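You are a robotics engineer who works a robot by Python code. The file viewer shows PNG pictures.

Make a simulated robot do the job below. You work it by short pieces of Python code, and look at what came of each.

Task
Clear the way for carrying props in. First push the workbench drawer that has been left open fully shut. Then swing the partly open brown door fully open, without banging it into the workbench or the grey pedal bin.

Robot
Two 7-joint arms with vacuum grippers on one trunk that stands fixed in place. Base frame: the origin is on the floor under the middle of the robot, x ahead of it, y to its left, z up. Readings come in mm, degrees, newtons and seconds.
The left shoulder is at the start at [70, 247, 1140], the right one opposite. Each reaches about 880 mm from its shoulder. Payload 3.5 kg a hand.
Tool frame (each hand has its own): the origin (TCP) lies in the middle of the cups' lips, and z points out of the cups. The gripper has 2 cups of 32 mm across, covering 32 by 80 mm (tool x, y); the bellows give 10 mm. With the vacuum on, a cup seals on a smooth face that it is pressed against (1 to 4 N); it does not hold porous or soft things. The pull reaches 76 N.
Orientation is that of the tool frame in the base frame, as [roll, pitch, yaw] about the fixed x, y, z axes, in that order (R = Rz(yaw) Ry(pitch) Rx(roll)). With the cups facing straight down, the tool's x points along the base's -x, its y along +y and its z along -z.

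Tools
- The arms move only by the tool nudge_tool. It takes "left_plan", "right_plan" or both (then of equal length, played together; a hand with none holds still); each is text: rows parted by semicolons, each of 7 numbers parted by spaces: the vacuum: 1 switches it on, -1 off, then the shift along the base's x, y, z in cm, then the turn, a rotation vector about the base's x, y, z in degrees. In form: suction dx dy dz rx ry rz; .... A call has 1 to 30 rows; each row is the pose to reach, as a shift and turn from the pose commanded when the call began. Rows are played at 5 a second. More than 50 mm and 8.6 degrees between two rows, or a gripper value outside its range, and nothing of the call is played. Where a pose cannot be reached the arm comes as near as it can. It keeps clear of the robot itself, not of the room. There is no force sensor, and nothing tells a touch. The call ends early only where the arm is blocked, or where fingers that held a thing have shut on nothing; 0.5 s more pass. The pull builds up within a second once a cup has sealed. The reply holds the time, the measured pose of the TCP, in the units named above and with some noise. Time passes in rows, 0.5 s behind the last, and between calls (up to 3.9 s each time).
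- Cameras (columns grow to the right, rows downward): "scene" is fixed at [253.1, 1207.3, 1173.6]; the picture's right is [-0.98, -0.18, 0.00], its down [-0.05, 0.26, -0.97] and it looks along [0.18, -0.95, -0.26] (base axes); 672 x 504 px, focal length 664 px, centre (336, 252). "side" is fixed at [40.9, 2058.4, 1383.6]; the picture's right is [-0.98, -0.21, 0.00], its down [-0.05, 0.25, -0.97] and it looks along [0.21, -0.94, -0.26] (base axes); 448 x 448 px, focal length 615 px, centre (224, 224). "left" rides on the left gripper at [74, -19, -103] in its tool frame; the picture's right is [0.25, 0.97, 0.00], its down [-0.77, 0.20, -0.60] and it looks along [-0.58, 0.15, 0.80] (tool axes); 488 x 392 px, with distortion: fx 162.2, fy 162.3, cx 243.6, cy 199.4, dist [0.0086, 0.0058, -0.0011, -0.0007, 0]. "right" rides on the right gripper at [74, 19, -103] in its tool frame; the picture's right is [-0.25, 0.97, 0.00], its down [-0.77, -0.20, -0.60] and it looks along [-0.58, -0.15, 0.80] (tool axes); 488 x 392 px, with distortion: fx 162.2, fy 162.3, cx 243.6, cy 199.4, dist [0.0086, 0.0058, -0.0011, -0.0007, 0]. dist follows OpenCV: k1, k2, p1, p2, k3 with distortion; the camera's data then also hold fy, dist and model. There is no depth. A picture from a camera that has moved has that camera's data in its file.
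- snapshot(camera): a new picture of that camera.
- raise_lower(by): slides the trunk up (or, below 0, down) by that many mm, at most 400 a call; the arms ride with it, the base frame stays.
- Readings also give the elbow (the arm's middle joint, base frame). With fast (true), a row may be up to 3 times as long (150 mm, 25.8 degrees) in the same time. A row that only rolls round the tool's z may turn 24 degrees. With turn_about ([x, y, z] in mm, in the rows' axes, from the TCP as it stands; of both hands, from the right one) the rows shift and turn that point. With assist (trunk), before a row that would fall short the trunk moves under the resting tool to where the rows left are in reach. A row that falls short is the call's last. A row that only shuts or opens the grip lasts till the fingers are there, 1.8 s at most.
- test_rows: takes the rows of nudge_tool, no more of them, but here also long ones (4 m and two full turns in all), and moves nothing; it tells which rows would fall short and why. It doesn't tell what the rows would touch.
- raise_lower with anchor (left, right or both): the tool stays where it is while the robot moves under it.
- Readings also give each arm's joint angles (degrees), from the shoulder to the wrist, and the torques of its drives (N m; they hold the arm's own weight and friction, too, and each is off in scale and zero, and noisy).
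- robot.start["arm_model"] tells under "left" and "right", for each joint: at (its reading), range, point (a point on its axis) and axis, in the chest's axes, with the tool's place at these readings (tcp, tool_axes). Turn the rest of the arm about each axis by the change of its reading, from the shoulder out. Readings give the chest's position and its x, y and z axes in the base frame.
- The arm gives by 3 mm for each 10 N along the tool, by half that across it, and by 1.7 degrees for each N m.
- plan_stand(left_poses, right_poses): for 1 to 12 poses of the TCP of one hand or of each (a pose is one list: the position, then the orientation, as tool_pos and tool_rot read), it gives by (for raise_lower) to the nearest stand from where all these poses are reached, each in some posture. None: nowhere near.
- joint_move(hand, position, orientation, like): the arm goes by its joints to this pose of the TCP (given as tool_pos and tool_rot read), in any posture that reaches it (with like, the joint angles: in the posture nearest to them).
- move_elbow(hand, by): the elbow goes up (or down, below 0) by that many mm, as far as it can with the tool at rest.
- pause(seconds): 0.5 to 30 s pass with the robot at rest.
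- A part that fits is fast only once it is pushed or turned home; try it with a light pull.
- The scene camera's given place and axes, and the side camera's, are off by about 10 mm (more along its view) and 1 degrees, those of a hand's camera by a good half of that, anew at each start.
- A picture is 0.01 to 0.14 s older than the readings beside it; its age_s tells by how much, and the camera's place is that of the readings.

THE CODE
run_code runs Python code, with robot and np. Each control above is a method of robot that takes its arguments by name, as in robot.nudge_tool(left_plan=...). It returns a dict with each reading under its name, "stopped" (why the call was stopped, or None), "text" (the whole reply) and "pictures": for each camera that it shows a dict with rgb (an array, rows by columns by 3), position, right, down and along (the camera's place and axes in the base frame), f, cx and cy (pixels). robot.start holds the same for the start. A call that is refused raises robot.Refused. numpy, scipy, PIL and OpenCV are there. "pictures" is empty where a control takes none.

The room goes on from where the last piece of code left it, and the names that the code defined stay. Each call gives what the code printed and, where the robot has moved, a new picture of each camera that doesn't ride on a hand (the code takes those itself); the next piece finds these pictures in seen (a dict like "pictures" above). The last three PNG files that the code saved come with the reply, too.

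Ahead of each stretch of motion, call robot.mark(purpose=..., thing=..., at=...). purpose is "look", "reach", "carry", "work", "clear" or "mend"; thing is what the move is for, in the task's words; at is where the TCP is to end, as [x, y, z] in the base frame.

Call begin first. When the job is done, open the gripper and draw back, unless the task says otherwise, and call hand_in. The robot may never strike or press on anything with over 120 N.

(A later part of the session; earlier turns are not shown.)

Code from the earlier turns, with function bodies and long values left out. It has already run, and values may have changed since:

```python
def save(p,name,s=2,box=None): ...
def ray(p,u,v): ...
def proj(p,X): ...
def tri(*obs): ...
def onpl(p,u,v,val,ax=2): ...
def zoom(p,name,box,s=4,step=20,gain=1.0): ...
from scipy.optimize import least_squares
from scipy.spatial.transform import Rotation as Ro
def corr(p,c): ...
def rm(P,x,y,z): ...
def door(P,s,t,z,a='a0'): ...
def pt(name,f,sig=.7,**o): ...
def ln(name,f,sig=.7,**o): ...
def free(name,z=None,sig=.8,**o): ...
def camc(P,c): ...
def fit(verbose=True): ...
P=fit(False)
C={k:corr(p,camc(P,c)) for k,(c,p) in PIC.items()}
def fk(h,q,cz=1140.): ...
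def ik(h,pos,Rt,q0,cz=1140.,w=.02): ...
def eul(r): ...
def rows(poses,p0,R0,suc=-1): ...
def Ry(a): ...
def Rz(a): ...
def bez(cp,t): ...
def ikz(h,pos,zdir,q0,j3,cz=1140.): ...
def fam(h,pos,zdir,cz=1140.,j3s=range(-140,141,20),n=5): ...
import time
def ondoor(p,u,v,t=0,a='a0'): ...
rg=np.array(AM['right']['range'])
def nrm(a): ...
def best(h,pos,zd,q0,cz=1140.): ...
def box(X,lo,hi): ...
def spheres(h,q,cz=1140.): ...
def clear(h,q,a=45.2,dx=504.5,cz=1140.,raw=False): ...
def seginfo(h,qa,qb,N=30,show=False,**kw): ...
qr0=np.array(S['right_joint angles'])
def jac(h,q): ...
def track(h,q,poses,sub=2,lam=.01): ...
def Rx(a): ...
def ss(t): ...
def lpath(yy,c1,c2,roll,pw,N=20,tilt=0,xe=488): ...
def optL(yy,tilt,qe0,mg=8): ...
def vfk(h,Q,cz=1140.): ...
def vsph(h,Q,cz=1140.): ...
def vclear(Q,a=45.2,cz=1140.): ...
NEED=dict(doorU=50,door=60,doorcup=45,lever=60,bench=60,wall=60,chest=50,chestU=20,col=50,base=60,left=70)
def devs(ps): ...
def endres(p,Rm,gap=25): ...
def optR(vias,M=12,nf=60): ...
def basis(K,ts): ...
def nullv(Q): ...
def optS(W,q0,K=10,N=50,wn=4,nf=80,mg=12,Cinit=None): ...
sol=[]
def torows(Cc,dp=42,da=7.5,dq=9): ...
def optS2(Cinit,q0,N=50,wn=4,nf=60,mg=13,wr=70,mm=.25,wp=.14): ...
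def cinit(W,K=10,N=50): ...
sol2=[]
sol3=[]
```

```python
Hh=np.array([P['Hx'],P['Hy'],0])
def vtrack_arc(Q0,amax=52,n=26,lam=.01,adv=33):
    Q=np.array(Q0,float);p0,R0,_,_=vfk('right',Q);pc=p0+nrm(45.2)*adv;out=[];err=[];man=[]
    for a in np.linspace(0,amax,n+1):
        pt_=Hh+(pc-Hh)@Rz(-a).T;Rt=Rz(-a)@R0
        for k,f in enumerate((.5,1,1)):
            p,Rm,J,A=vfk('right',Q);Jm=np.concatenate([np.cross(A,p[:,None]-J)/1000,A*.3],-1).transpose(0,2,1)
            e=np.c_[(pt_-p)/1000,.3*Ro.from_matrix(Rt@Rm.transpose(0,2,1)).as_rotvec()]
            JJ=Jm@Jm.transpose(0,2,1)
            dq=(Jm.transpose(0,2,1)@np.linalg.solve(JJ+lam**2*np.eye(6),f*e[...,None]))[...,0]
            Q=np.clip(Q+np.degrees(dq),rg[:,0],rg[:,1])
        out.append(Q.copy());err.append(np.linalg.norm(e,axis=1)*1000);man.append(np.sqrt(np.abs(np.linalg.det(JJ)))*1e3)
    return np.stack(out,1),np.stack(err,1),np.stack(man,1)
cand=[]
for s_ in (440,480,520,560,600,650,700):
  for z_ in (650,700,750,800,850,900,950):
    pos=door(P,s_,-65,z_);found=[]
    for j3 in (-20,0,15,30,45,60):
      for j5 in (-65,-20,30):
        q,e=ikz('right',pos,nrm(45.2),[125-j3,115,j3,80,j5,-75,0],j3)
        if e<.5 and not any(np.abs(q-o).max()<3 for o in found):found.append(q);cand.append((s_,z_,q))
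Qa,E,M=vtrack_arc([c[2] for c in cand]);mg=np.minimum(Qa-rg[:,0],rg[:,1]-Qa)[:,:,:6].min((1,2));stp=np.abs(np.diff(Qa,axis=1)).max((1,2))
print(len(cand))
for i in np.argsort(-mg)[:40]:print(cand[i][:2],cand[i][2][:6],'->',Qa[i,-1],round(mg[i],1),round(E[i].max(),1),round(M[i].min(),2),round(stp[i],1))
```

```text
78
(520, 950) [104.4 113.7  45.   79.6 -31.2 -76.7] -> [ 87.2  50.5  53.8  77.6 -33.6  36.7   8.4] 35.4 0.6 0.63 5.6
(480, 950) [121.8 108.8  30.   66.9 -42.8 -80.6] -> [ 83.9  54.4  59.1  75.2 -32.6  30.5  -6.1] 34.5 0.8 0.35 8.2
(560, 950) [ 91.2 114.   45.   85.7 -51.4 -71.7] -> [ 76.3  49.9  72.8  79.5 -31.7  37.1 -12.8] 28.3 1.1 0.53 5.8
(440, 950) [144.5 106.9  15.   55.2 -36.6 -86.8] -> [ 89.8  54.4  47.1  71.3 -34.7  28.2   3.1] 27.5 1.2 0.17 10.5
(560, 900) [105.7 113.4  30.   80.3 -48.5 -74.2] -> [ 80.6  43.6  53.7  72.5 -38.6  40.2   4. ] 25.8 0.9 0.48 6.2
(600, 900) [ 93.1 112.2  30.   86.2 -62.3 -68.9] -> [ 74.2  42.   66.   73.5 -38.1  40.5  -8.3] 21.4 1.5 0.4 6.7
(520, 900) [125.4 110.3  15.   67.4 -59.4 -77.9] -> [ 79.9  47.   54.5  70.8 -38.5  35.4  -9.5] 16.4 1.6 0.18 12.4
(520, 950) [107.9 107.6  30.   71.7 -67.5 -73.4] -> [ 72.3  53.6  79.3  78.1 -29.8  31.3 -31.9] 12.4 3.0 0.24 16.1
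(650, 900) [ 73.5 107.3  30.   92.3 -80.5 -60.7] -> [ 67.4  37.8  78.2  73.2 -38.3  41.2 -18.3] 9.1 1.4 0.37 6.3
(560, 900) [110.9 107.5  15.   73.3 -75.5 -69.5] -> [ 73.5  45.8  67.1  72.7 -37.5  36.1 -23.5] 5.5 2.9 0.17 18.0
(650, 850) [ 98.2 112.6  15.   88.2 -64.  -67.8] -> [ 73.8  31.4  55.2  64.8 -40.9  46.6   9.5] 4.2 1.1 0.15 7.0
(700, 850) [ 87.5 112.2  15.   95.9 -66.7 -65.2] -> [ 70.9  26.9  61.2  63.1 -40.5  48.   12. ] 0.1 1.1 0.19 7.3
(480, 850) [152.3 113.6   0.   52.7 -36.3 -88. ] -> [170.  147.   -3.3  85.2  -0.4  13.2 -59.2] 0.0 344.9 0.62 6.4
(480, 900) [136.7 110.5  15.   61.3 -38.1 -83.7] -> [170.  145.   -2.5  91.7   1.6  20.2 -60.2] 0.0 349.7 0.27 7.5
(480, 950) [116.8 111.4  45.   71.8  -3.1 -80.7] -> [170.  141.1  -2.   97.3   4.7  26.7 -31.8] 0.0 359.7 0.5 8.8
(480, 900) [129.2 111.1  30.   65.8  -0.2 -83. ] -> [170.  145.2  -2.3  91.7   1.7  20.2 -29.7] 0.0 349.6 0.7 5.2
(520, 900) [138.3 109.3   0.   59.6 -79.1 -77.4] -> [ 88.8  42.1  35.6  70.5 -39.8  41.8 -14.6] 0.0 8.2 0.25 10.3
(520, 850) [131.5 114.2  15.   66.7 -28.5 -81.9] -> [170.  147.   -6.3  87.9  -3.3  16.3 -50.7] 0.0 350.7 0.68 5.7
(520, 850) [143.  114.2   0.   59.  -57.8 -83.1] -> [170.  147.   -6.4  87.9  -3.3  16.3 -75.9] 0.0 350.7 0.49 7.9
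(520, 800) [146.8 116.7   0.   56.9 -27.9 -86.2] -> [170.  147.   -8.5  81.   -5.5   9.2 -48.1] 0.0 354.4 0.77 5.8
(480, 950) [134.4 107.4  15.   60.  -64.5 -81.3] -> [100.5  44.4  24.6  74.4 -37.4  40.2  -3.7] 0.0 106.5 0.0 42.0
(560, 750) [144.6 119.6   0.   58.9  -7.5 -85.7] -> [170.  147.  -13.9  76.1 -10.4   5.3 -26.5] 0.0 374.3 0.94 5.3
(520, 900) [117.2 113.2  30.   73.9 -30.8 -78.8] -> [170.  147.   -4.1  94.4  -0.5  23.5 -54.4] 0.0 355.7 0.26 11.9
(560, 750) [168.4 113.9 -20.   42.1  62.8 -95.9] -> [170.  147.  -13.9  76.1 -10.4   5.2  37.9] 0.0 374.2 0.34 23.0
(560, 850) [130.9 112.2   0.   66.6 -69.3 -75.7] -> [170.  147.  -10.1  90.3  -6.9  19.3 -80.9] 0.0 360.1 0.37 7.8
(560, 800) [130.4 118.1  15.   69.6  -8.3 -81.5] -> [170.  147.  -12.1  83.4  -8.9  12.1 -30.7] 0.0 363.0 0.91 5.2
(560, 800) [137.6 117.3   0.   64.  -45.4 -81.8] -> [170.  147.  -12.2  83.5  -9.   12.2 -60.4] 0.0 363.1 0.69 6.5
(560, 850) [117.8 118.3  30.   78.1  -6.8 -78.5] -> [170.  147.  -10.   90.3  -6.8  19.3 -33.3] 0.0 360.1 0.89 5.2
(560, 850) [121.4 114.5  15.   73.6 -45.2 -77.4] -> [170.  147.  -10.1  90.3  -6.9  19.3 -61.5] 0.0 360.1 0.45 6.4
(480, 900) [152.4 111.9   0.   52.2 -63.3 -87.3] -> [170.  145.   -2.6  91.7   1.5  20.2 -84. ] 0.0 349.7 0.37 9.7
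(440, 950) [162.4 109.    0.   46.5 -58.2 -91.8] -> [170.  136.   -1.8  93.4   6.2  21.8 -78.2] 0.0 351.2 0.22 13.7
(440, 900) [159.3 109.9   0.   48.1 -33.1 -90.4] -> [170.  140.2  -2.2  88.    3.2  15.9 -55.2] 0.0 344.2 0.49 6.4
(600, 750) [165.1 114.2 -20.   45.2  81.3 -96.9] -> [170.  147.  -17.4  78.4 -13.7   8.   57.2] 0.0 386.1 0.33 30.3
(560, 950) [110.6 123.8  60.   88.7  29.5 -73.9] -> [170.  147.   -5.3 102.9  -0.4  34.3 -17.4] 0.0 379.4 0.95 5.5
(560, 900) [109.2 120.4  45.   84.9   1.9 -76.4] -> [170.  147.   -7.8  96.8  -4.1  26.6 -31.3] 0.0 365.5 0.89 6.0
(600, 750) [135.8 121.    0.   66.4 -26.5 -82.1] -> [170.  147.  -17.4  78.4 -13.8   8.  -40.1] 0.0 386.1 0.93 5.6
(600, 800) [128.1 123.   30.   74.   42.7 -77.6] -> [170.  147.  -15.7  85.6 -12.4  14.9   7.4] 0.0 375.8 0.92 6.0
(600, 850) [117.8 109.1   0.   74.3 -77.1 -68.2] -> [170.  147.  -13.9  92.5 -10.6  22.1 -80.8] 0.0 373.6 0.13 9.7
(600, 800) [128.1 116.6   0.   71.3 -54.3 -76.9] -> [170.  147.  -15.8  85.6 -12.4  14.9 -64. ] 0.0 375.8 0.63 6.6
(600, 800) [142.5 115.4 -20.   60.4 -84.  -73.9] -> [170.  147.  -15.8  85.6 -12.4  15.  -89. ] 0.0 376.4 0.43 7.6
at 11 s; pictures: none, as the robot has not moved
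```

```python
cand=[]
for s_ in (440,480,520):
  for z_ in (950,1000,1050,1100):
    pos=door(P,s_,-65,z_);found=[]
    for j3 in range(15,125,12):
      for j5 in (-50,10):
        q,e=ikz('right',pos,nrm(45.2),[155-j3,112,j3,80,j5,-75,0],j3)
        if e<.5 and not any(np.abs(q-o).max()<3 for o in found):found.append(q);cand.append((s_,z_,q))
Qa,E,M=vtrack_arc([c[2] for c in cand]);mg=np.minimum(Qa-rg[:,0],rg[:,1]-Qa)[:,:,:6].min((1,2));stp=np.abs(np.diff(Qa,axis=1)).max((1,2))
for i in range(len(cand)):
    c=vclear(Qa[i],45.2+np.linspace(0,52,27)+.9)[0]
    print(cand[i][:2],cand[i][2][:6],'->',Qa[i,-1],round(mg[i],1),round(E[i].max()),round(M[i].min(),2),round(stp[i],1),'lever',round(c['lever'].min()))
```

```text
(440, 950) [144.5 106.9  15.   55.2 -36.6 -86.8] -> [ 89.8  54.4  47.1  71.3 -34.7  28.2   3.1] 27.5 1 0.17 10.5 lever 74
(440, 950) [135.2 106.6  27.   59.3 -14.3 -85.5] -> [170.  136.   -1.8  93.4   6.2  21.8 -37.6] 0.0 351 0.37 8.9 lever 69
(440, 950) [  61.4   81.4   87.    34.    74.3 -113. ] -> [ 170.   147.   -39.2   82.1  -84.    49.6 -172. ] 0.0 1073 0.26 198.6 lever 12
(440, 950) [  53.3   82.3   99.    35.2   73.1 -109.3] -> [ 170.   147.    25.7  105.1  -84.   115.  -121.1] 0.0 1104 0.09 290.7 lever 28
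(440, 950) [  44.3   83.   111.    36.4   72.  -106.3] -> [105.5  18.5 -23.2  72.  -30.9  57.9 172. ] 0.0 1296 0.15 294.0 lever 1
(440, 950) [  34.9   83.4  123.    37.5   70.8 -103.8] -> [170.  136.7  -1.   93.3   6.7  21.8  42.7] 0.0 1241 0.19 344.0 lever 34
(440, 1000) [145.9 104.7  15.   53.2 -58.8 -86.8] -> [111.2  45.1  14.   75.8 -35.3  36.9  -1.1] 0.0 88 0.11 26.1 lever 70
(440, 1000) [133.3 104.6  27.   58.2 -45.9 -84.7] -> [ 76.6  62.   81.9  77.6 -21.6  22.9 -25.3] 17.5 5 0.13 20.1 lever 62
(440, 1000) [123.4 105.5  39.   62.5 -28.2 -83.7] -> [ 89.4  60.2  61.3  77.1 -25.8  25.6  -1.3] 37.3 1 0.4 6.8 lever 60
(440, 1000) [118.7 106.2  51.   64.9   5.8 -83.3] -> [170.  131.4  -1.2  98.1  10.4  27.1 -19.9] 0.0 365 0.28 18.5 lever 72
(440, 1000) [  84.    86.8   75.    40.5   78.9 -105.6] -> [ 69.2 -10.6 -90.5  75.9  34.8  52.2 -55. ] 0.0 1174 0.24 160.8 lever 49
(440, 1000) [  73.8   87.4   87.    40.9   78.4 -103.9] -> [ -66.   126.1 -147.    78.8  -33.    32.1  112.7] 0.0 1058 0.13 282.3 lever 34
(440, 1000) [  63.1   87.7   99.    41.3   77.9 -102.6] -> [  95.1   -6.9  -56.6   78.5    7.7   63.6 -115.4] 0.0 1020 0.26 285.5 lever -39
(440, 1000) [  52.2   87.9  111.    41.7   77.5 -101.6] -> [ 74.6  62.   85.1  77.6 -20.9  22.5  86.5] 0.0 1064 0.11 294.0 lever -25
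(440, 1000) [  41.    88.   123.    42.    77.1 -100.8] -> [ 170.   147.    22.9  109.1  -84.   115.  -117.9] 0.0 1245 0.27 155.6 lever 48
(440, 1050) [150.5 102.3  15.   50.1 -73.9 -88.5] -> [120.3  44.4   9.9  79.6 -30.8  35.7 -17.8] 0.0 158 0.15 32.7 lever 77
(440, 1050) [135.4 101.8  27.   54.5 -65.8 -85.2] -> [120.5  44.    9.2  79.6 -30.9  35.9  -7.8] 0.0 194 0.09 56.3 lever 70
(440, 1050) [122.7 102.5  39.   58.8 -55.7 -83.4] -> [ 63.3  62.9 112.2  81.4  -8.5  22.5 -48.5] 4.0 14 0.05 28.5 lever 65
(440, 1050) [112.2 104.1  51.   63.6 -40.1 -82.5] -> [ 73.9  64.2  95.9  81.2 -12.   23.3 -28.3] 36.4 1 0.31 13.7 lever 61
(440, 1050) [106.8 106.3  63.   68.   -9.8 -82.1] -> [ 95.7  62.6  62.6  80.8 -18.7  25.8   8.8] 38.3 0 0.52 5.2 lever 70
(440, 1050) [103.6  94.1  75.   48.7  76.2 -90.3] -> [ 170.   -23.   147.     2.    84.    -9.9 -172. ] 0.0 1219 0.14 62.0 lever 73
(440, 1050) [ 88.9  92.7  87.   47.   78.7 -92.8] -> [170.  126.2  -0.6 102.2  16.3  31.5  50.2] 0.0 1230 0.18 169.0 lever 69
(440, 1050) [ 75.5  92.2  99.   46.3  79.6 -94.2] -> [ 112.7    3.7  -42.9   80.4  -24.1   58.6 -169.1] 0.0 1029 0.11 157.5 lever 12
(440, 1050) [ 62.5  91.9 111.   45.8  80.3 -95.2] -> [  80.3    9.4  147.     2.    84.  -115.  -141.5] 0.0 1065 0.22 185.4 lever -51
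(440, 1050) [ 49.6  91.8 123.   45.5  80.7 -96. ] -> [170.  126.2  -0.6 102.2  16.3  31.5  53.8] 0.0 930 0.23 125.7 lever 53
(440, 1100) [159.  100.3  15.   47.3 -82.9 -93. ] -> [128.8  41.2   4.   81.8 -26.7  34.4 -27.8] 0.0 191 0.17 33.7 lever 78
(440, 1100) [141.5  99.1  27.   50.5 -78.2 -87.8] -> [128.9  40.5   2.9  81.7 -27.   34.7 -19.5] 0.0 276 0.15 51.3 lever 82
(440, 1100) [126.7  99.2  39.   53.5 -73.  -85.1] -> [129.1  39.    0.8  81.7 -27.6  35.4 -11. ] 0.0 342 0.13 75.7 lever 76
(440, 1100) [113.3 100.1  51.   57.2 -65.6 -83.2] -> [ 75.4 -12.3 -99.8  82.3  21.6  58.6 159.7] 0.0 1175 0.01 312.1 lever 10
(440, 1100) [101.7 102.3  63.   62.3 -52.1 -81.9] -> [ 59.1  61.5 129.   83.1   2.3  24.2 -54.4] 17.1 3 0.2 19.2 lever 72
(440, 1100) [ 96.1 106.1  75.   69.  -20.2 -81.4] -> [ 81.6  65.5  94.2  83.1  -5.2  24.5 -14.6] 39.2 0 0.49 5.4 lever 85
(440, 1100) [100.9 103.   87.   63.7  47.6 -81.7] -> [122.6  53.9  26.5  82.4 -20.1  29.3  68.6] 11.5 2 0.31 11.5 lever 108
(440, 1100) [ 88.7  97.   99.   53.5  73.  -85.1] -> [129.   40.2   2.4  81.7 -27.2  34.8 112.2] 0.0 1053 0.09 344.0 lever 23
(440, 1100) [ 74.3  95.5 111.   50.7  77.9 -87.6] -> [  46.1   13.9 -147.    81.5   30.3   39.2  -10.9] 0.0 991 0.1 278.8 lever 70
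(440, 1100) [ 60.2  94.9 123.   49.1  80.3 -89.7] -> [124.3  51.8  21.9  82.3 -21.4  30.1 105.7] 0.0 539 0.06 100.8 lever 63
(480, 950) [134.4 107.4  15.   60.  -64.5 -81.3] -> [100.5  44.4  24.6  74.4 -37.4  40.2  -3.7] 0.0 106 0.0 42.0 lever 70
(480, 950) [123.9 108.3  27.   65.6 -48.  -80.7] -> [ 81.4  55.   63.5  75.3 -31.8  29.6 -12.6] 27.2 1 0.27 11.2 lever 53
(480, 950) [117.3 110.4  39.   70.4 -23.1 -80.7] -> [ 93.4  50.3  41.1  74.7 -35.5  35.   19.6] 35.4 0 0.53 5.5 lever 38
(480, 1000) [120.7 103.9  27.   61.4 -75.5 -77.3] -> [ 67.   59.4  97.   81.  -19.3  26.5 -54. ] 0.0 17 0.11 30.7 lever 48
(480, 1000) [110.9 106.1  39.   67.3 -60.2 -77.8] -> [ 69.8  59.6  92.8  81.  -20.1  27.  -38.6] 17.8 3 0.24 19.6 lever 35
(480, 1000) [105.4 109.8  51.   73.6 -33.5 -78.7] -> [ 84.   58.8  70.4  80.6 -24.4  29.7  -7.8] 38.4 1 0.52 5.7 lever 28
(480, 1000) [116.2 111.4  63.   72.5  39.7 -78.5] -> [170.  136.7  -1.2 102.4   9.5  32.8   1.3] 0.0 377 0.65 5.8 lever 61
(480, 1050) [ 96.4 102.6  51.   64.4 -78.4 -73.7] -> [ 57.3  58.7 121.7  84.6  -7.4  27.4 -67.6] 5.7 6 0.21 10.6 lever 37
(480, 1050) [ 93.9 109.3  63.   75.  -43.3 -77. ] -> [ 72.9  61.6  97.4  84.4 -12.5  28.6 -29.2] 35.3 1 0.48 7.3 lever 28
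(480, 1100) [ 82.6 108.8  75.   74.6 -53.7 -75.5] -> [ 62.   59.7 123.9  86.3   0.1  29.7 -50.3] 22.3 1 0.48 7.5 lever 43
(520, 950) [109.4 106.6  27.   70.1 -72.3 -72.6] -> [ 71.1  53.7  81.2  78.1 -29.4  31.  -36.5] 6.8 4 0.19 18.1 lever 52
(520, 950) [104.7 111.1  39.   76.7 -48.7 -75.6] -> [ 79.2  52.7  67.8  77.9 -31.6  33.6 -11.9] 33.4 1 0.45 7.7 lever 39
(520, 950) [106.8 116.3  51.   81.5  -7.2 -77.3] -> [170.  146.9  -2.3 100.7   2.6  31.2 -38.9] 0.0 370 0.16 18.6 lever 17
(520, 1000) [ 88.8 108.8  51.   77.4 -65.4 -71.3] -> [ 67.5  56.5  96.4  83.3 -20.6  31.4 -39.8] 19.6 2 0.39 8.3 lever 19
(520, 1000) [100.3 118.   63.   85.7  -4.  -76.1] -> [ 98.2  51.6  46.9  82.6 -28.2  38.7  26.7] 29.6 0 0.74 5.3 lever 14
(520, 1050) [100.2 119.8  75.   88.3  12.6 -75.1] -> [104.6  53.8  48.4  86.2 -20.8  38.4  32.8] 26.9 0 0.8 5.4 lever 40
at 11 s; pictures: none, as the robot has not moved
```

```python
def endres(p,Rm,gap=25):
    H=door(P,0,0,0);e=door(P,1,0,0)-H;n=door(P,0,1,0)-H;s_=(p-H)@e
    return np.r_[3*((p-H)@n+40+gap),600*(Rm[:,2]-n),2*(s_-485),2*(p[2]-1060)]
def optS3(Cinit,q0,N=56,wn=5,nf=60,mg=13,wr=30,mm=.25,wp=.17):
    K=len(Cinit);ts=np.linspace(0,1,N);B=basis(K,ts)
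    def r(x):
        Cc=np.r_[[q0],x.reshape(-1,7)];Q=B@Cc;c,p,Rm,J,A=vclear(Q);o=[]
        for k,v in c.items():
            need=np.ones((len(Q),1))*NEED[k]
            if k=='doorcup':need[-3:,0]=[42,32,20]
            o.append(np.minimum(v-need,0).min(1)*(.8 if k=='doorU' else 1.3))
        dQ=np.diff(Q,axis=0);n,m=nullv((Q[1:]+Q[:-1])/2)
        o+=[endres(p[-1],Rm[-1]),4*np.minimum(np.minimum(Q-rg[:,0],rg[:,1]-Q)-mg,0).ravel(),.4*dQ.ravel(),wp*np.diff(p,axis=0).ravel(),.3*np.diff(p,2,axis=0).ravel(),wr*np.diff(Rm,axis=0).ravel(),wn*(n*dQ).sum(1),150*np.minimum(m*1e3-mm,0),[2*max(abs(Q[-1,4]+18)-6,0)]]
        return np.concatenate(o)
    s=least_squares(r,Cinit[1:].ravel(),max_nfev=nf);Cc=np.r_[[q0],s.x.reshape(-1,7)];Q=B@Cc;c,p,Rm,J,A=vclear(Q)
    n,m=nullv((Q[1:]+Q[:-1])/2);a=np.degrees(Ro.from_matrix(Rm[1:]@Rm[:-1].transpose(0,2,1)).magnitude()).sum()
    print('cost',round(s.cost),'len',round(np.linalg.norm(np.diff(p,axis=0),axis=1).sum()),'turn',round(a),'null',round(np.abs((n*np.diff(Q,axis=0)).sum(1)).sum(),1),'manip',round(m.min()*1e3,2),{k:round(v.min()) for k,v in c.items()})
    return Cc,Q,p,Rm
sol4=[];t0=time.time()
for base_,j7 in ((sol[1][1],70),(sol3[1][1],50)):
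    W=np.r_[base_[:38:4],[[10,100,75,90,-30,-85,j7]],[[96,112,68,79,-20,-78,j7]]]
    o=optS3(cinit(W,11,56),qr0,wn=1.5,nf=20);o=optS3(o[0],qr0,nf=70);sol4.append(o)
    Qs,ps=torows(o[0]);Qt,E=track('right',qr0,ps);c=vclear(Qt)[0];n,m=nullv(Qs);print(len(ps),time.time()-t0)
    for i in list(range(0,len(ps),3))+[len(ps)-1]:print(i,ps[i][0],ps[i][1][:,2],Qs[i],round(np.abs(Qt[i]-Qs[i]).max(),1),round(m[i]*1e3,2),round(c['doorU'][i].min()),round(c['door'][i].min()))
    Qa,E,M=vtrack_arc([Qt[-1]]);c=vclear(Qa[0],45.2+np.linspace(0,52,27)+.9)[0];print(Qa[0,::5],E.max(),M.min(),{k:round(v.min()) for k,v in c.items()},ps[-1][1][:,0])
```

```text
cost 1972 len 1782 turn 297 null 33.3 manip 0.24 {'doorU': 36, 'door': 59, 'doorcup': 25, 'lever': 56, 'bench': 82, 'wall': 93, 'chest': 127, 'chestU': 35, 'col': 49, 'base': 231, 'left': 69}
cost 2082 len 1847 turn 280 null 7.6 manip 0.24 {'doorU': 35, 'door': 59, 'doorcup': 25, 'lever': 55, 'bench': 77, 'wall': 78, 'chest': 128, 'chestU': 35, 'col': 50, 'base': 212, 'left': 70}
50 13.519575357437134
0 [ 542.1 -308.1 1186.4] [-0.1  0.1 -1. ] [151.6  -1.  -25.3  80.4 -54.9 -73.4  29.7] 0.0 1.35 105 102
3 [ 495.8 -242.1 1090.4] [-0.4  0.2 -0.9] [144.7   2.1 -15.2  90.3 -56.3 -73.3  35.4] 0.2 1.25 94 111
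6 [ 442.  -175.3  999. ] [-0.6  0.4 -0.7] [131.8   5.8  -4.6  96.  -57.5 -71.   40.3] 0.3 1.21 84 138
9 [ 379.  -109.2  913.2] [-0.8  0.5 -0.4] [113.2   7.9   5.7  97.  -59.  -67.4  43.6] 0.4 1.25 82 169
12 [313.  -43.  829.6] [-0.9  0.5 -0.1] [ 88.8   8.2  17.7  89.3 -60.9 -66.8  47.5] 0.5 1.3 84 184
15 [246.4  16.7 755.4] [-0.8  0.6  0.2] [ 61.9   7.5  32.4  74.5 -61.7 -71.9  51.6] 0.3 1.22 83 156
18 [179.7  55.4 702.5] [-0.6  0.6  0.5] [ 35.1   7.4  52.3  59.7 -57.9 -82.   52.5] 0.3 1.14 72 88
21 [121.7  31.1 667.1] [-0.3  0.7  0.6] [ 11.1  11.7  75.5  53.6 -50.1 -92.7  49.4] 0.3 1.18 58 60
24 [ 60.7 -67.7 653.9] [0.  0.8 0.6] [ -6.3  26.4  87.8  62.9 -50.4 -90.8  48.8] 0.6 1.11 76 73
27 [  29.6 -186.1  677.5] [0.2 0.9 0.4] [-15.5  46.7  89.4  78.1 -55.7 -81.2  51.9] 0.6 0.83 79 107
30 [  35.8 -306.9  708.6] [0.3 1.  0.1] [-18.2  67.3  89.4  87.7 -56.3 -74.8  56.5] 1.1 0.58 59 84
33 [  78.5 -419.8  740.4] [ 0.2  1.  -0.1] [-14.9  84.4  91.1  89.3 -52.8 -74.   64.9] 1.2 0.35 42 78
36 [ 153.  -511.   782.1] [ 0.2  0.9 -0.3] [ -6.7  95.1  94.9  85.1 -49.7 -76.8  78.9] 0.8 0.24 35 73
39 [ 234.7 -583.1  843.7] [ 0.2  0.9 -0.4] [  7.2 101.   97.2  78.5 -46.6 -80.8  94.6] 2.3 0.28 41 62
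42 [ 294.4 -641.1  919.2] [ 0.4  0.8 -0.5] [ 31.8 103.8  91.8  71.8 -40.1 -84.5 105.7] 3.2 0.36 59 74
45 [ 322.  -666.9  968.7] [ 0.5  0.8 -0.4] [ 58.6 105.1  80.8  69.5 -32.1 -85.3 108.6] 2.6 0.43 75 94
48 [ 345.8 -664.7 1026.5] [ 0.7  0.7 -0.1] [ 85.5 109.2  71.   74.4 -25.2 -81.1 112.2] 2.2 0.57 91 83
49 [ 349.1 -654.8 1059.8] [ 0.7  0.7 -0. ] [ 93.4 112.6  70.   79.6 -24.2 -77.3 115.8] 2.0 0.68 100 74
[[ 88.7 111.1  71.9  83.8 -26.5 -71.6 115.9]
 [ 78.7 110.7  79.4 100.2 -21.7 -45.6 108.5]
 [ 78.2 104.4  82.1 108.8 -17.9 -21.1 104.6]
 [ 79.4  93.2  83.5 109.7 -16.4   0.9 103. ]
 [ 80.5  79.4  84.7 102.9 -15.4  18.1 103. ]
 [ 81.5  64.8  86.1  88.9 -13.5  28.9 104.3]] 0.5312190713370022 0.6530630921079916 {'doorU': 101, 'door': 49, 'doorcup': -1, 'lever': 72, 'bench': 257, 'wall': 127, 'chest': 346, 'chestU': 116, 'col': 148, 'base': 730, 'left': 483} [ 0.2 -0.2  1. ]
cost 2047 len 1928 turn 263 null 37.4 manip 0.23 {'doorU': 37, 'door': 59, 'doorcup': 25, 'lever': 55, 'bench': 60, 'wall': 90, 'chest': 125, 'chestU': 35, 'col': 71, 'base': 142, 'left': 149}
cost 2078 len 1913 turn 254 null 6.9 manip 0.23 {'doorU': 34, 'door': 59, 'doorcup': 25, 'lever': 54, 'bench': 60, 'wall': 90, 'chest': 128, 'chestU': 35, 'col': 50, 'base': 163, 'left': 80}
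51 27.421085119247437
0 [ 546.9 -311.1 1183.6] [-0.1  0.1 -1. ] [150.8  -0.9 -25.7  79.6 -54.7 -73.   29.3] 0.0 1.36 105 104
3 [ 514.4 -255.6 1078. ] [-0.3  0.2 -0.9] [142.1   1.7 -17.4  87.3 -55.8 -71.5  32.8] 0.1 1.32 96 121
6 [ 475.3 -197.7  976. ] [-0.6  0.3 -0.7] [128.5   4.9  -8.3  90.1 -56.5 -69.2  35.9] 0.2 1.32 88 149
9 [ 428.2 -137.5  878.9] [-0.7  0.4 -0.5] [110.7   7.    1.7  87.6 -57.2 -67.3  38.5] 0.4 1.37 85 176
12 [373.3 -78.8 785. ] [-0.8  0.5 -0.3] [ 89.3   7.8  12.8  78.6 -57.5 -68.2  40.5] 0.2 1.38 85 185
15 [308.  -26.9 693.9] [-0.8  0.6 -0.1] [ 65.1   7.6  26.2  63.2 -56.3 -73.6  40.5] 0.0 1.28 83 160
18 [228.9   5.7 617.9] [-0.7  0.7  0.2] [ 38.6   7.4  45.9  45.1 -50.5 -84.1  33.7] 0.4 1.12 75 94
21 [143.8 -24.4 572.6] [-0.5  0.8  0.4] [ 15.   10.3  70.2  33.5 -41.4 -96.7  18.7] 0.3 1.0 56 60
24 [  57.5 -111.3  567.4] [-0.2  0.9  0.4] [  -0.    20.5   83.2   37.3  -42.9 -102.     9.4] 0.3 1.03 65 62
27 [   5.  -215.7  604. ] [-0.1  0.9  0.4] [  -8.    37.    86.3   51.2  -51.8 -100.9    8.4] 0.4 0.97 69 71
30 [  -1.9 -324.8  660.5] [-0.1  1.   0.3] [ -13.5   55.    90.9   63.9  -55.2 -100.4    9.1] 0.2 0.71 66 107
33 [  29.5 -424.1  726. ] [-0.1  1.   0.1] [ -16.9   72.7   98.3   73.   -52.  -101.3    9.2] 0.2 0.44 53 97
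36 [  94.9 -502.   795.4] [-0.1  1.  -0. ] [ -15.2   89.   104.9   78.7  -43.8 -101.6    8.2] 1.3 0.24 38 104
39 [ 182.  -565.7  855.6] [-0.1  1.  -0.3] [ -0.9 100.4 105.1  78.6 -30.4 -98.6   5.7] 3.0 0.31 36 94
42 [ 254.6 -623.4  909.3] [ 0.2  0.9 -0.4] [ 25.1 105.8  97.1  75.6 -17.4 -91.9   3.8] 3.9 0.47 58 100
45 [ 293.  -653.7  961.1] [ 0.5  0.8 -0.4] [ 51.6 110.1  86.9  76.7 -11.9 -84.5   5.3] 4.6 0.61 84 105
48 [ 321.7 -658.5 1013.2] [ 0.7  0.7 -0.2] [ 78.1 113.8  77.   80.2 -11.3 -78.6   9.6] 5.4 0.74 102 95
50 [ 348.9 -654.7 1059.9] [ 0.7  0.7 -0. ] [ 95.8 113.7  72.1  80.6 -11.6 -77.5  13.4] 5.4 0.74 103 74
[[ 96.5 112.9  72.8  85.1  -6.3 -72.3   9.4]
 [ 95.9 112.6  72.5 100.8  -6.7 -46.5   8.1]
 [ 97.4 105.8  69.4 109.1  -9.5 -21.7   7.9]
 [ 98.   93.5  66.1 109.8 -14.9   0.8   8.9]
 [ 96.6  78.6  65.6 102.8 -18.7  18.7  11.9]
 [ 94.5  63.6  67.2  88.7 -17.2  30.2  17.5]] 0.34442399671814955 0.7515394994610624 {'doorU': 104, 'door': 49, 'doorcup': 0, 'lever': 59, 'bench': 227, 'wall': 127, 'chest': 345, 'chestU': 115, 'col': 146, 'base': 741, 'left': 486} [-0.7  0.7  0.3]
at 11 s; pictures: none, as the robot has not moved
```

```python
def eased(Cc,u0,u1,n,ramp=(3,3),dp=42,da=7.5,dq=9):
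    K=len(Cc);ts=np.linspace(0,1,1500);Q=basis(K,ts)@Cc;p,Rm,_,_=vfk('right',Q)
    a=np.degrees(Ro.from_matrix(Rm[1:]@Rm[:-1].transpose(0,2,1)).magnitude())
    c=np.r_[0,np.cumsum(np.max([np.linalg.norm(np.diff(p,axis=0),axis=1)/dp,a/da,np.abs(np.diff(Q,axis=0)).max(1)/dq],0))]
    u1=min(u1,c[-1]);i=np.arange(n)
    v=np.minimum(1,np.minimum((i+.7)/ramp[0],(n-i-.3)/ramp[1]));u=u0+(u1-u0)*np.cumsum(v)/v.sum()
    tt=np.interp(u,c,ts);Qs=basis(K,tt)@Cc;p,Rm,_,_=vfk('right',Qs)
    return Qs,list(zip(p,Rm)),tt
def steps(ps,p0,R0):
    p=np.array([p0]+[a for a,b in ps]);Rm=np.array([R0]+[b for a,b in ps])
    return np.linalg.norm(np.diff(p,axis=0),axis=1).max().round(1),np.degrees(Ro.from_matrix(Rm[1:]@Rm[:-1].transpose(0,2,1)).magnitude()).max().round(1)
def drift(q,ps,d):
    q=np.array(q,float);out=[];npv=None
    for pr in ps:
        n=nullv(q[None])[0][0]
        if npv is not None and n@npv<0:n=-n
        npv=n;q=track('right',q+n*d/len(ps),[pr])[0][0];out.append(q)
    return np.array(out)
CcR=sol4[0][0]
Qs1,ps1,tt1=eased(CcR,0,26,28)
pR0,RR0=fk('right',qr0)[:2]
print(steps(ps1,pR0,RR0),ps1[-1][0],Qs1[-1])
for d in (-20,-10,0,10,20):
    Qt=drift(qr0,ps1,d);c=vclear(Qt)[0];print(d,Qt[-1],{k:round(v.min()) for k,v in c.items() if v.min()<100})
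print(robot.test_rows(right_plan=rows(ps1,pR0,RR0))['text'])
# probe of the real elbow choice: whole route in long rows, then the swing
Qs,ps=torows(CcR);pe,Re=ps[-1];pc=pe+nrm(45.2)*33
arc=[(Hh+Rz(-a)@(pc-Hh),Rz(-a)@Re) for a in np.linspace(0,52,5)]
print(robot.test_rows(right_plan=rows(ps[1::2]+arc,pR0,RR0))['text'])
print([round(np.degrees(Ro.from_matrix(b@RR0.T).magnitude())) for a,b in ps1])
```

```text
(np.float64(43.0), np.float64(7.7)) [  44.2 -111.5  659.8] [-10.6  33.7  89.1  68.7 -52.5 -87.4  49.7]
-20 [-11.6  31.8  89.7  65.8 -61.8 -88.6  58.8] {'doorU': 64, 'door': 70, 'lever': 68, 'bench': 76, 'chestU': 35, 'col': 48, 'left': 70}
-10 [-11.1  32.7  89.2  67.2 -57.7 -87.9  54.6] {'doorU': 60, 'door': 65, 'lever': 64, 'bench': 76, 'chestU': 35, 'col': 52, 'left': 70}
0 [-10.6  33.6  89.1  68.5 -53.1 -87.4  50.3] {'doorU': 55, 'door': 60, 'lever': 60, 'bench': 76, 'chestU': 35, 'col': 56, 'left': 70}
10 [-10.3  34.5  89.2  69.8 -48.3 -87.   45.8] {'doorU': 51, 'door': 55, 'lever': 56, 'bench': 76, 'chestU': 35, 'col': 56, 'left': 70}
20 [-10.   35.3  89.5  71.  -43.1 -86.7  41.2] {'doorU': 47, 'door': 50, 'lever': 53, 'bench': 76, 'chestU': 35, 'col': 56, 'left': 70}
every row is in reach
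every row is in reach
[2, 5, 11, 18, 25, 32, 39, 46, 53, 60, 67, 73, 80, 86, 92, 98, 103, 109, 114, 120, 126, 132, 138, 142, 145, 147, 148, 148]
at 11 s; pictures: scene, side
```

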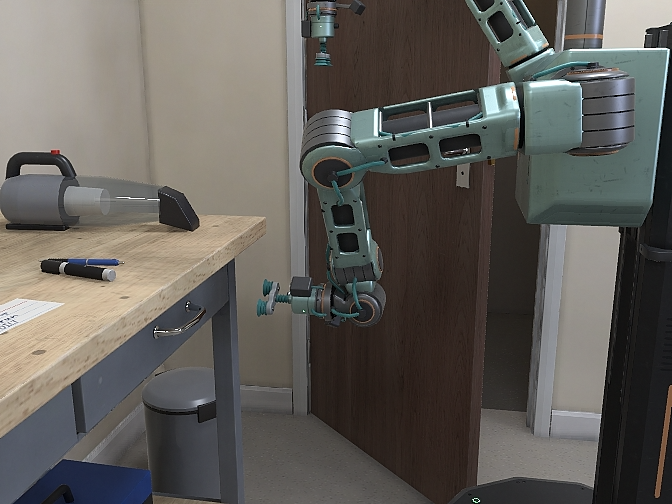

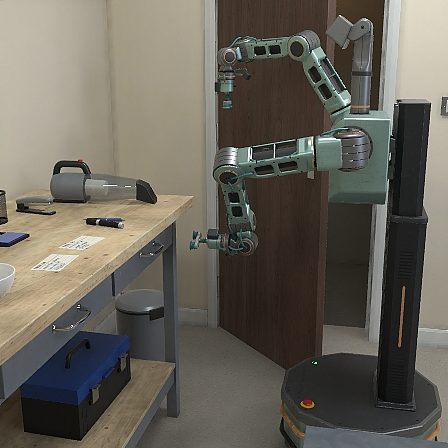

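```python
robot.mark(purpose='reach',thing='brown door',at=[349,-655,1060])
r=robot.nudge_tool(right_plan=rows(ps1,pR0,RR0));print(r['text']);rR1=r
cmdR=ps1[-1];print('plan',cmdR[0],Qs1[-1])
R1=robot.snapshot(camera='right')['pictures']['right'];zoom(R1,'r.png',(0,0,488,392),2,40,1.4)
```

```text
time: 17.1
left_tool_pos: [589.2, 91.1, 797.9]
left_tool_rot: [-90.0, 58.3, -89.8]
left_joint angles: [84.8, 3.2, 35.9, 96.9, 31.0, 100.8, 26.5]
left_joint torques: [20.94, 0.06, 2.99, -0.47, -0.06, 1.23, -0.14]
left_elbow: [427.7, 252.4, 1081.3]
right_tool_pos: [44.5, -111.8, 658.0]
right_tool_rot: [-17.7, -55.8, -77.7]
right_joint angles: [-10.7, 33.4, 89.4, 68.2, -52.9, -87.8, 50.3]
right_joint torques: [-4.18, 5.29, -0.91, 3.8, -0.48, -0.98, 0.13]
right_elbow: [8.5, -417.9, 831.8]
right joints allow a turn about the tool's z of: [250.0, -60.0]
trunk travel left (down, up): [-636.0, 204.0]
chest position: [-0.2, -0.4, 1139.3]
chest axes: [[1.0, 0.0, 0.0], [0.0, 1.0, 0.0002], [0.0, -0.0002, 1.0]]
plan [  44.2 -111.5  659.8] [-10.6  33.7  89.1  68.7 -52.5 -87.4  49.7]
at 17 s; pictures: scene, side, r.png
```

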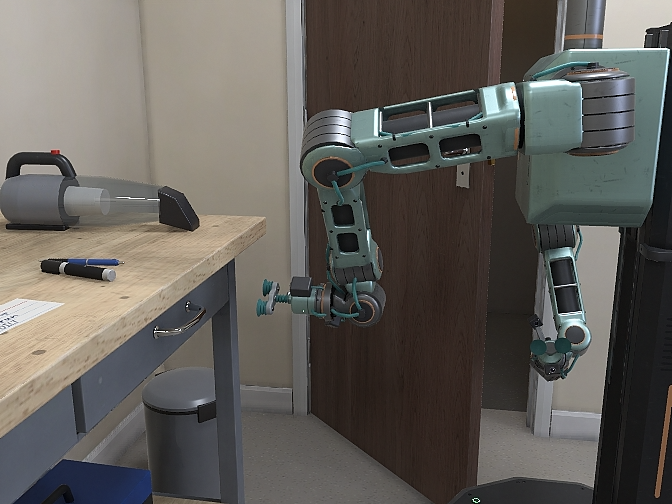

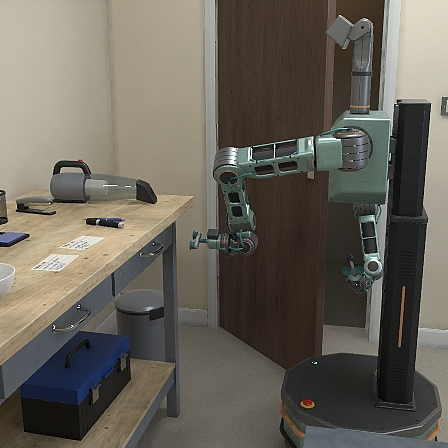

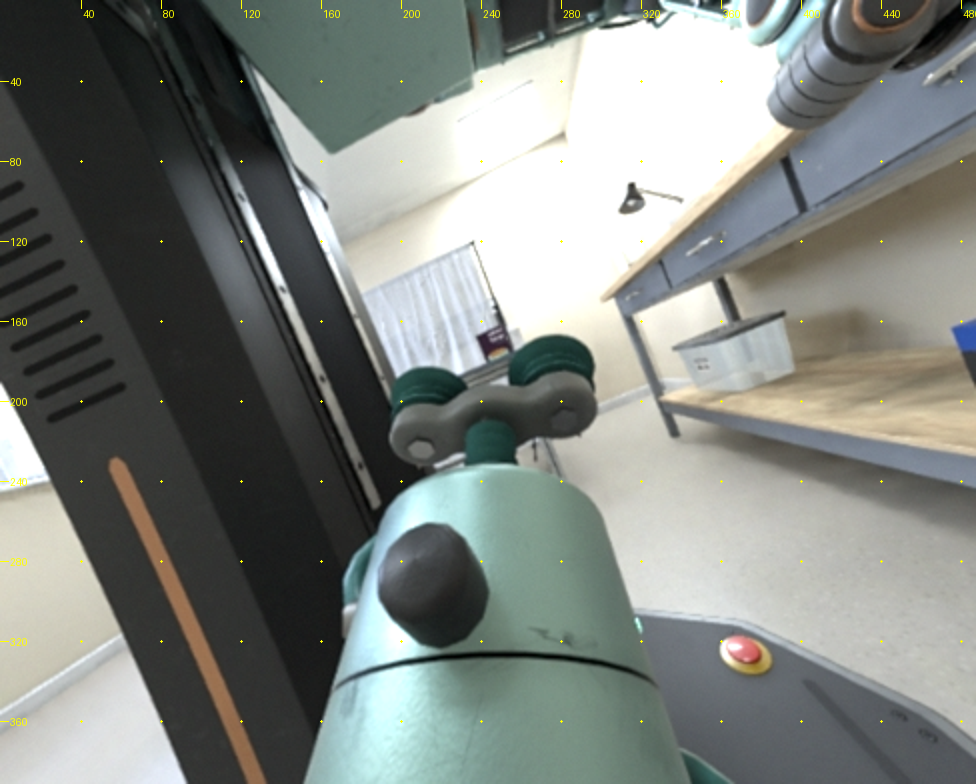

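```python
print(proj(C['sc'],rR1['right_tool_pos']),proj(C['sd'],rR1['right_tool_pos']),proj(C['sc'],rR1['left_tool_pos']))
zoom(seen['scene'],'a.png',(460,290,610,400),8,10,1.6);zoom(seen['side'],'b.png',(310,240,400,305),12,10,1.8)
Qs2,ps2,tt2=eased(CcR,26,99,28,ramp=(3,5))
q1=np.array(rR1['right_joint angles']);print(steps(ps2,*cmdR))
for d in (-15,-7,0,7,15):
    Qt=drift(q1,ps2,d);c=vclear(Qt)[0];Qa,E,M=vtrack_arc([Qt[-1]]);print(d,Qt[-1],{k:round(v.min()) for k,v in c.items() if v.min()<100},E.max().round(1))
print(robot.test_rows(right_plan=rows(ps2,*cmdR))['text'])
```

```text
[549.9 346.1] [352. 270.] [261.5 297.1]
(np.float64(40.9), np.float64(5.6))
-15 [ 94.9 113.3  71.4  80.3 -16.  -77.5 110. ] {'doorU': 36, 'door': 62, 'doorcup': 25, 'lever': 52, 'wall': 78, 'chestU': 88, 'col': 49} 0.4
-7 [ 93.8 112.9  70.5  79.8 -21.7 -77.3 114. ] {'doorU': 36, 'door': 62, 'doorcup': 25, 'lever': 54, 'wall': 78, 'chestU': 88, 'col': 49} 0.5
0 [ 93.  112.4  69.7  79.4 -26.4 -77.2 117.3] {'doorU': 35, 'door': 62, 'doorcup': 25, 'lever': 55, 'wall': 78, 'chestU': 88, 'col': 49} 0.5
7 [ 92.2 111.9  68.9  78.8 -30.9 -77.  120.5] {'doorU': 35, 'door': 62, 'doorcup': 25, 'lever': 56, 'wall': 78, 'chestU': 89, 'col': 49} 0.6
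15 [ 91.4 111.3  68.1  78.1 -35.6 -76.8 124. ] {'doorU': 34, 'door': 62, 'doorcup': 25, 'lever': 57, 'wall': 78, 'chestU': 89, 'col': 49} 0.7
every row is in reach
at 17 s; pictures: scene, side, a.png, b.png
```

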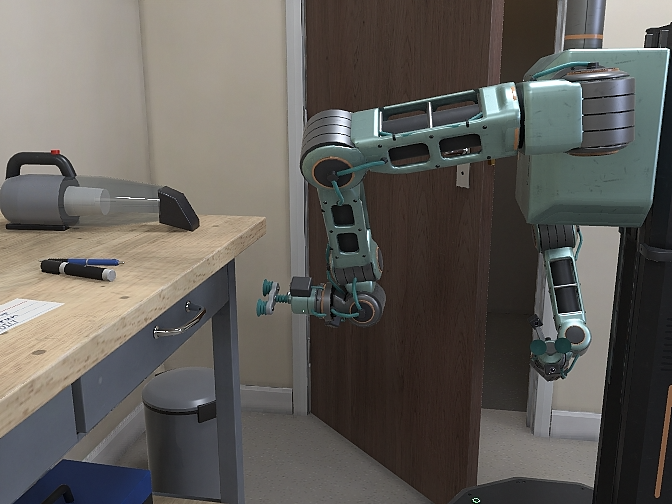

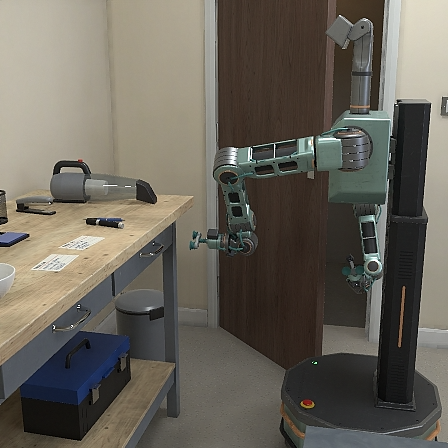

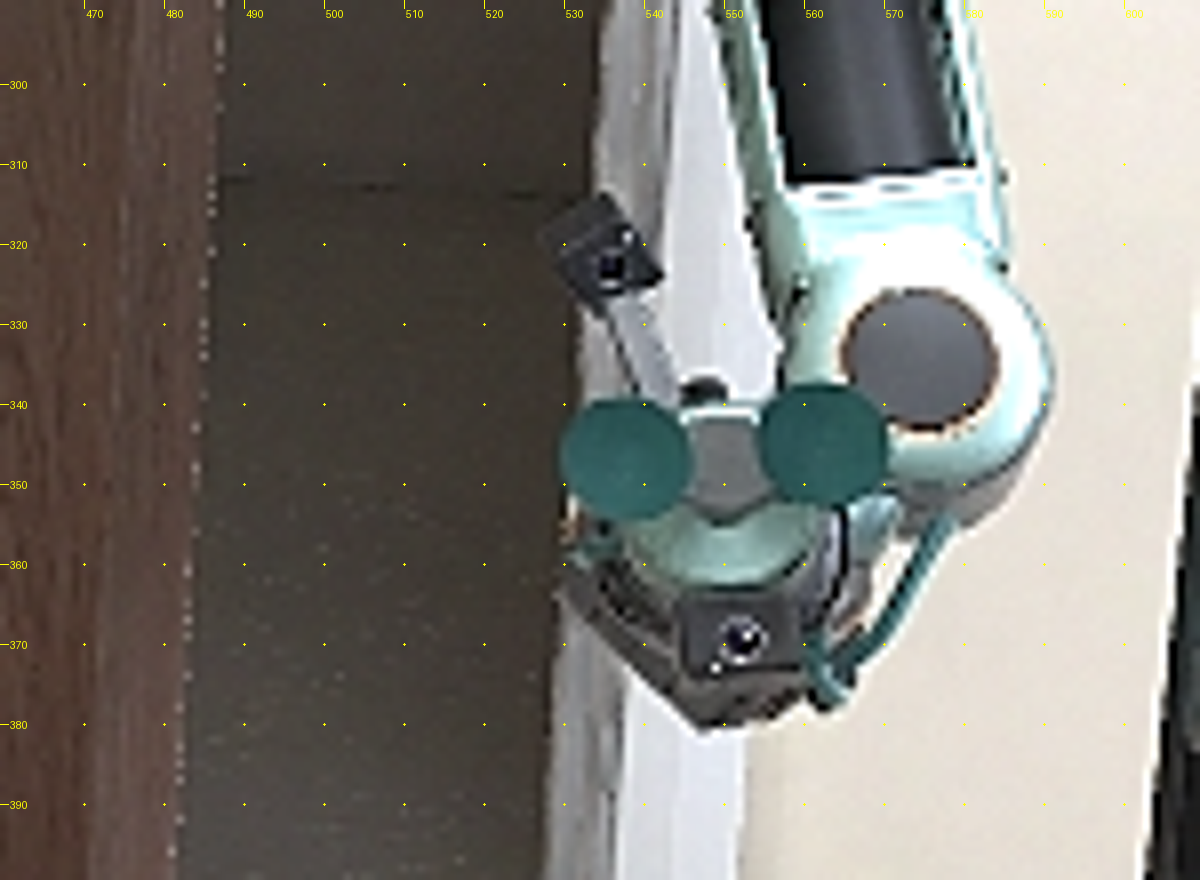

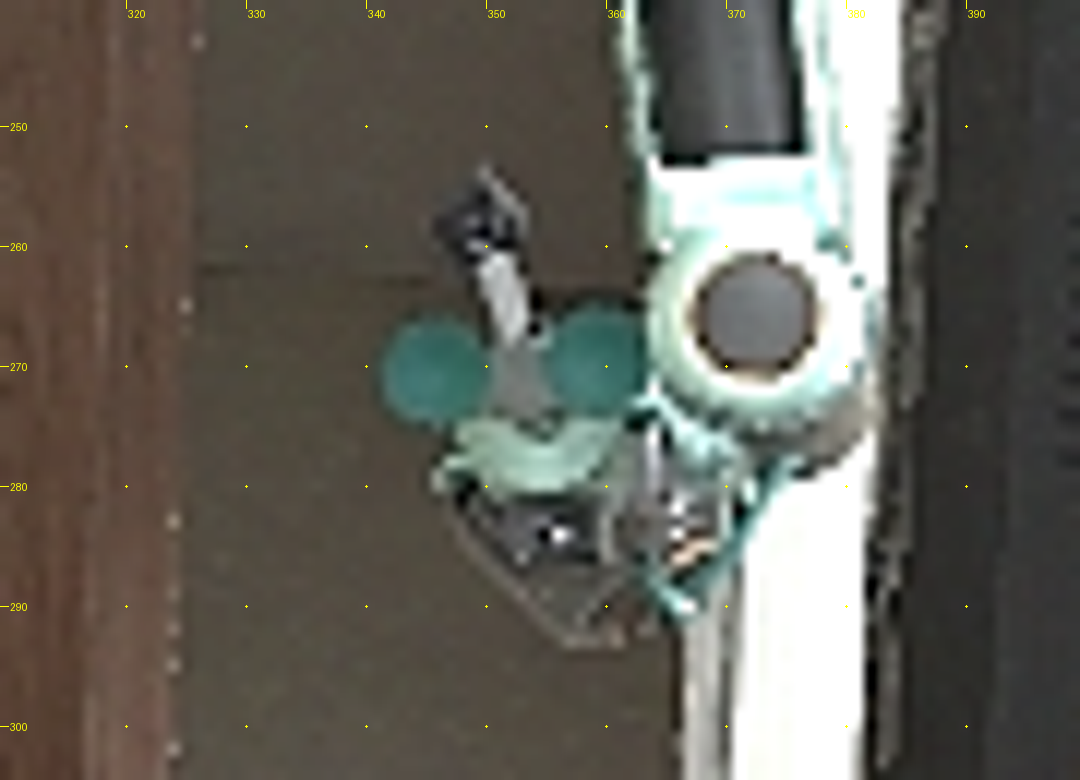

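```python
rt1=np.array(rR1['right_tool_pos']);pt('rtcp1',lambda P:rt1,sig=.5,sc=(550.1,345.9),sd=(352.7,269.9))
robot.mark(purpose='reach',thing='brown door',at=[349,-655,1060])
r=robot.nudge_tool(right_plan=rows(ps2,*cmdR));print(r['text']);rR2=r
cmdR=ps2[-1];print('plan',cmdR[0],Qs2[-1],Ro.from_matrix(cmdR[1]).as_euler('xyz',degrees=True))
R2=robot.snapshot(camera='right')['pictures']['right'];zoom(R2,'r.png',(0,0,488,392),3,20,1.4)
```

```text
time: 23.0
left_tool_pos: [589.3, 91.0, 797.9]
left_tool_rot: [-90.0, 58.3, -89.8]
left_joint angles: [84.8, 3.2, 35.9, 96.8, 31.0, 100.8, 26.5]
left_joint torques: [21.19, 0.12, 3.05, -0.8, -0.09, 1.29, -0.12]
left_elbow: [425.0, 245.4, 1084.2]
right_tool_pos: [348.7, -654.6, 1060.1]
right_tool_rot: [-89.7, -71.7, -45.5]
right_joint angles: [93.4, 112.8, 70.1, 79.8, -24.1, -77.2, 115.7]
right_joint torques: [0.53, -0.29, 8.41, -0.35, -1.24, -0.21, -0.02]
right_elbow: [-42.4, -590.6, 1123.4]
right joints allow a turn about the tool's z of: [130.0, -330.0]
trunk travel left (down, up): [-636.0, 204.0]
chest position: [-0.2, -0.5, 1139.5]
chest axes: [[1.0, 0.0, 0.0], [0.0, 1.0, 0.0002], [0.0, -0.0002, 1.0]]
plan [ 349.1 -654.8 1059.8] [ 93.4 112.6  70.   79.6 -24.2 -77.3 115.8] [-90.2 -71.8 -45. ]
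at 23 s; pictures: scene, side, r.png
```

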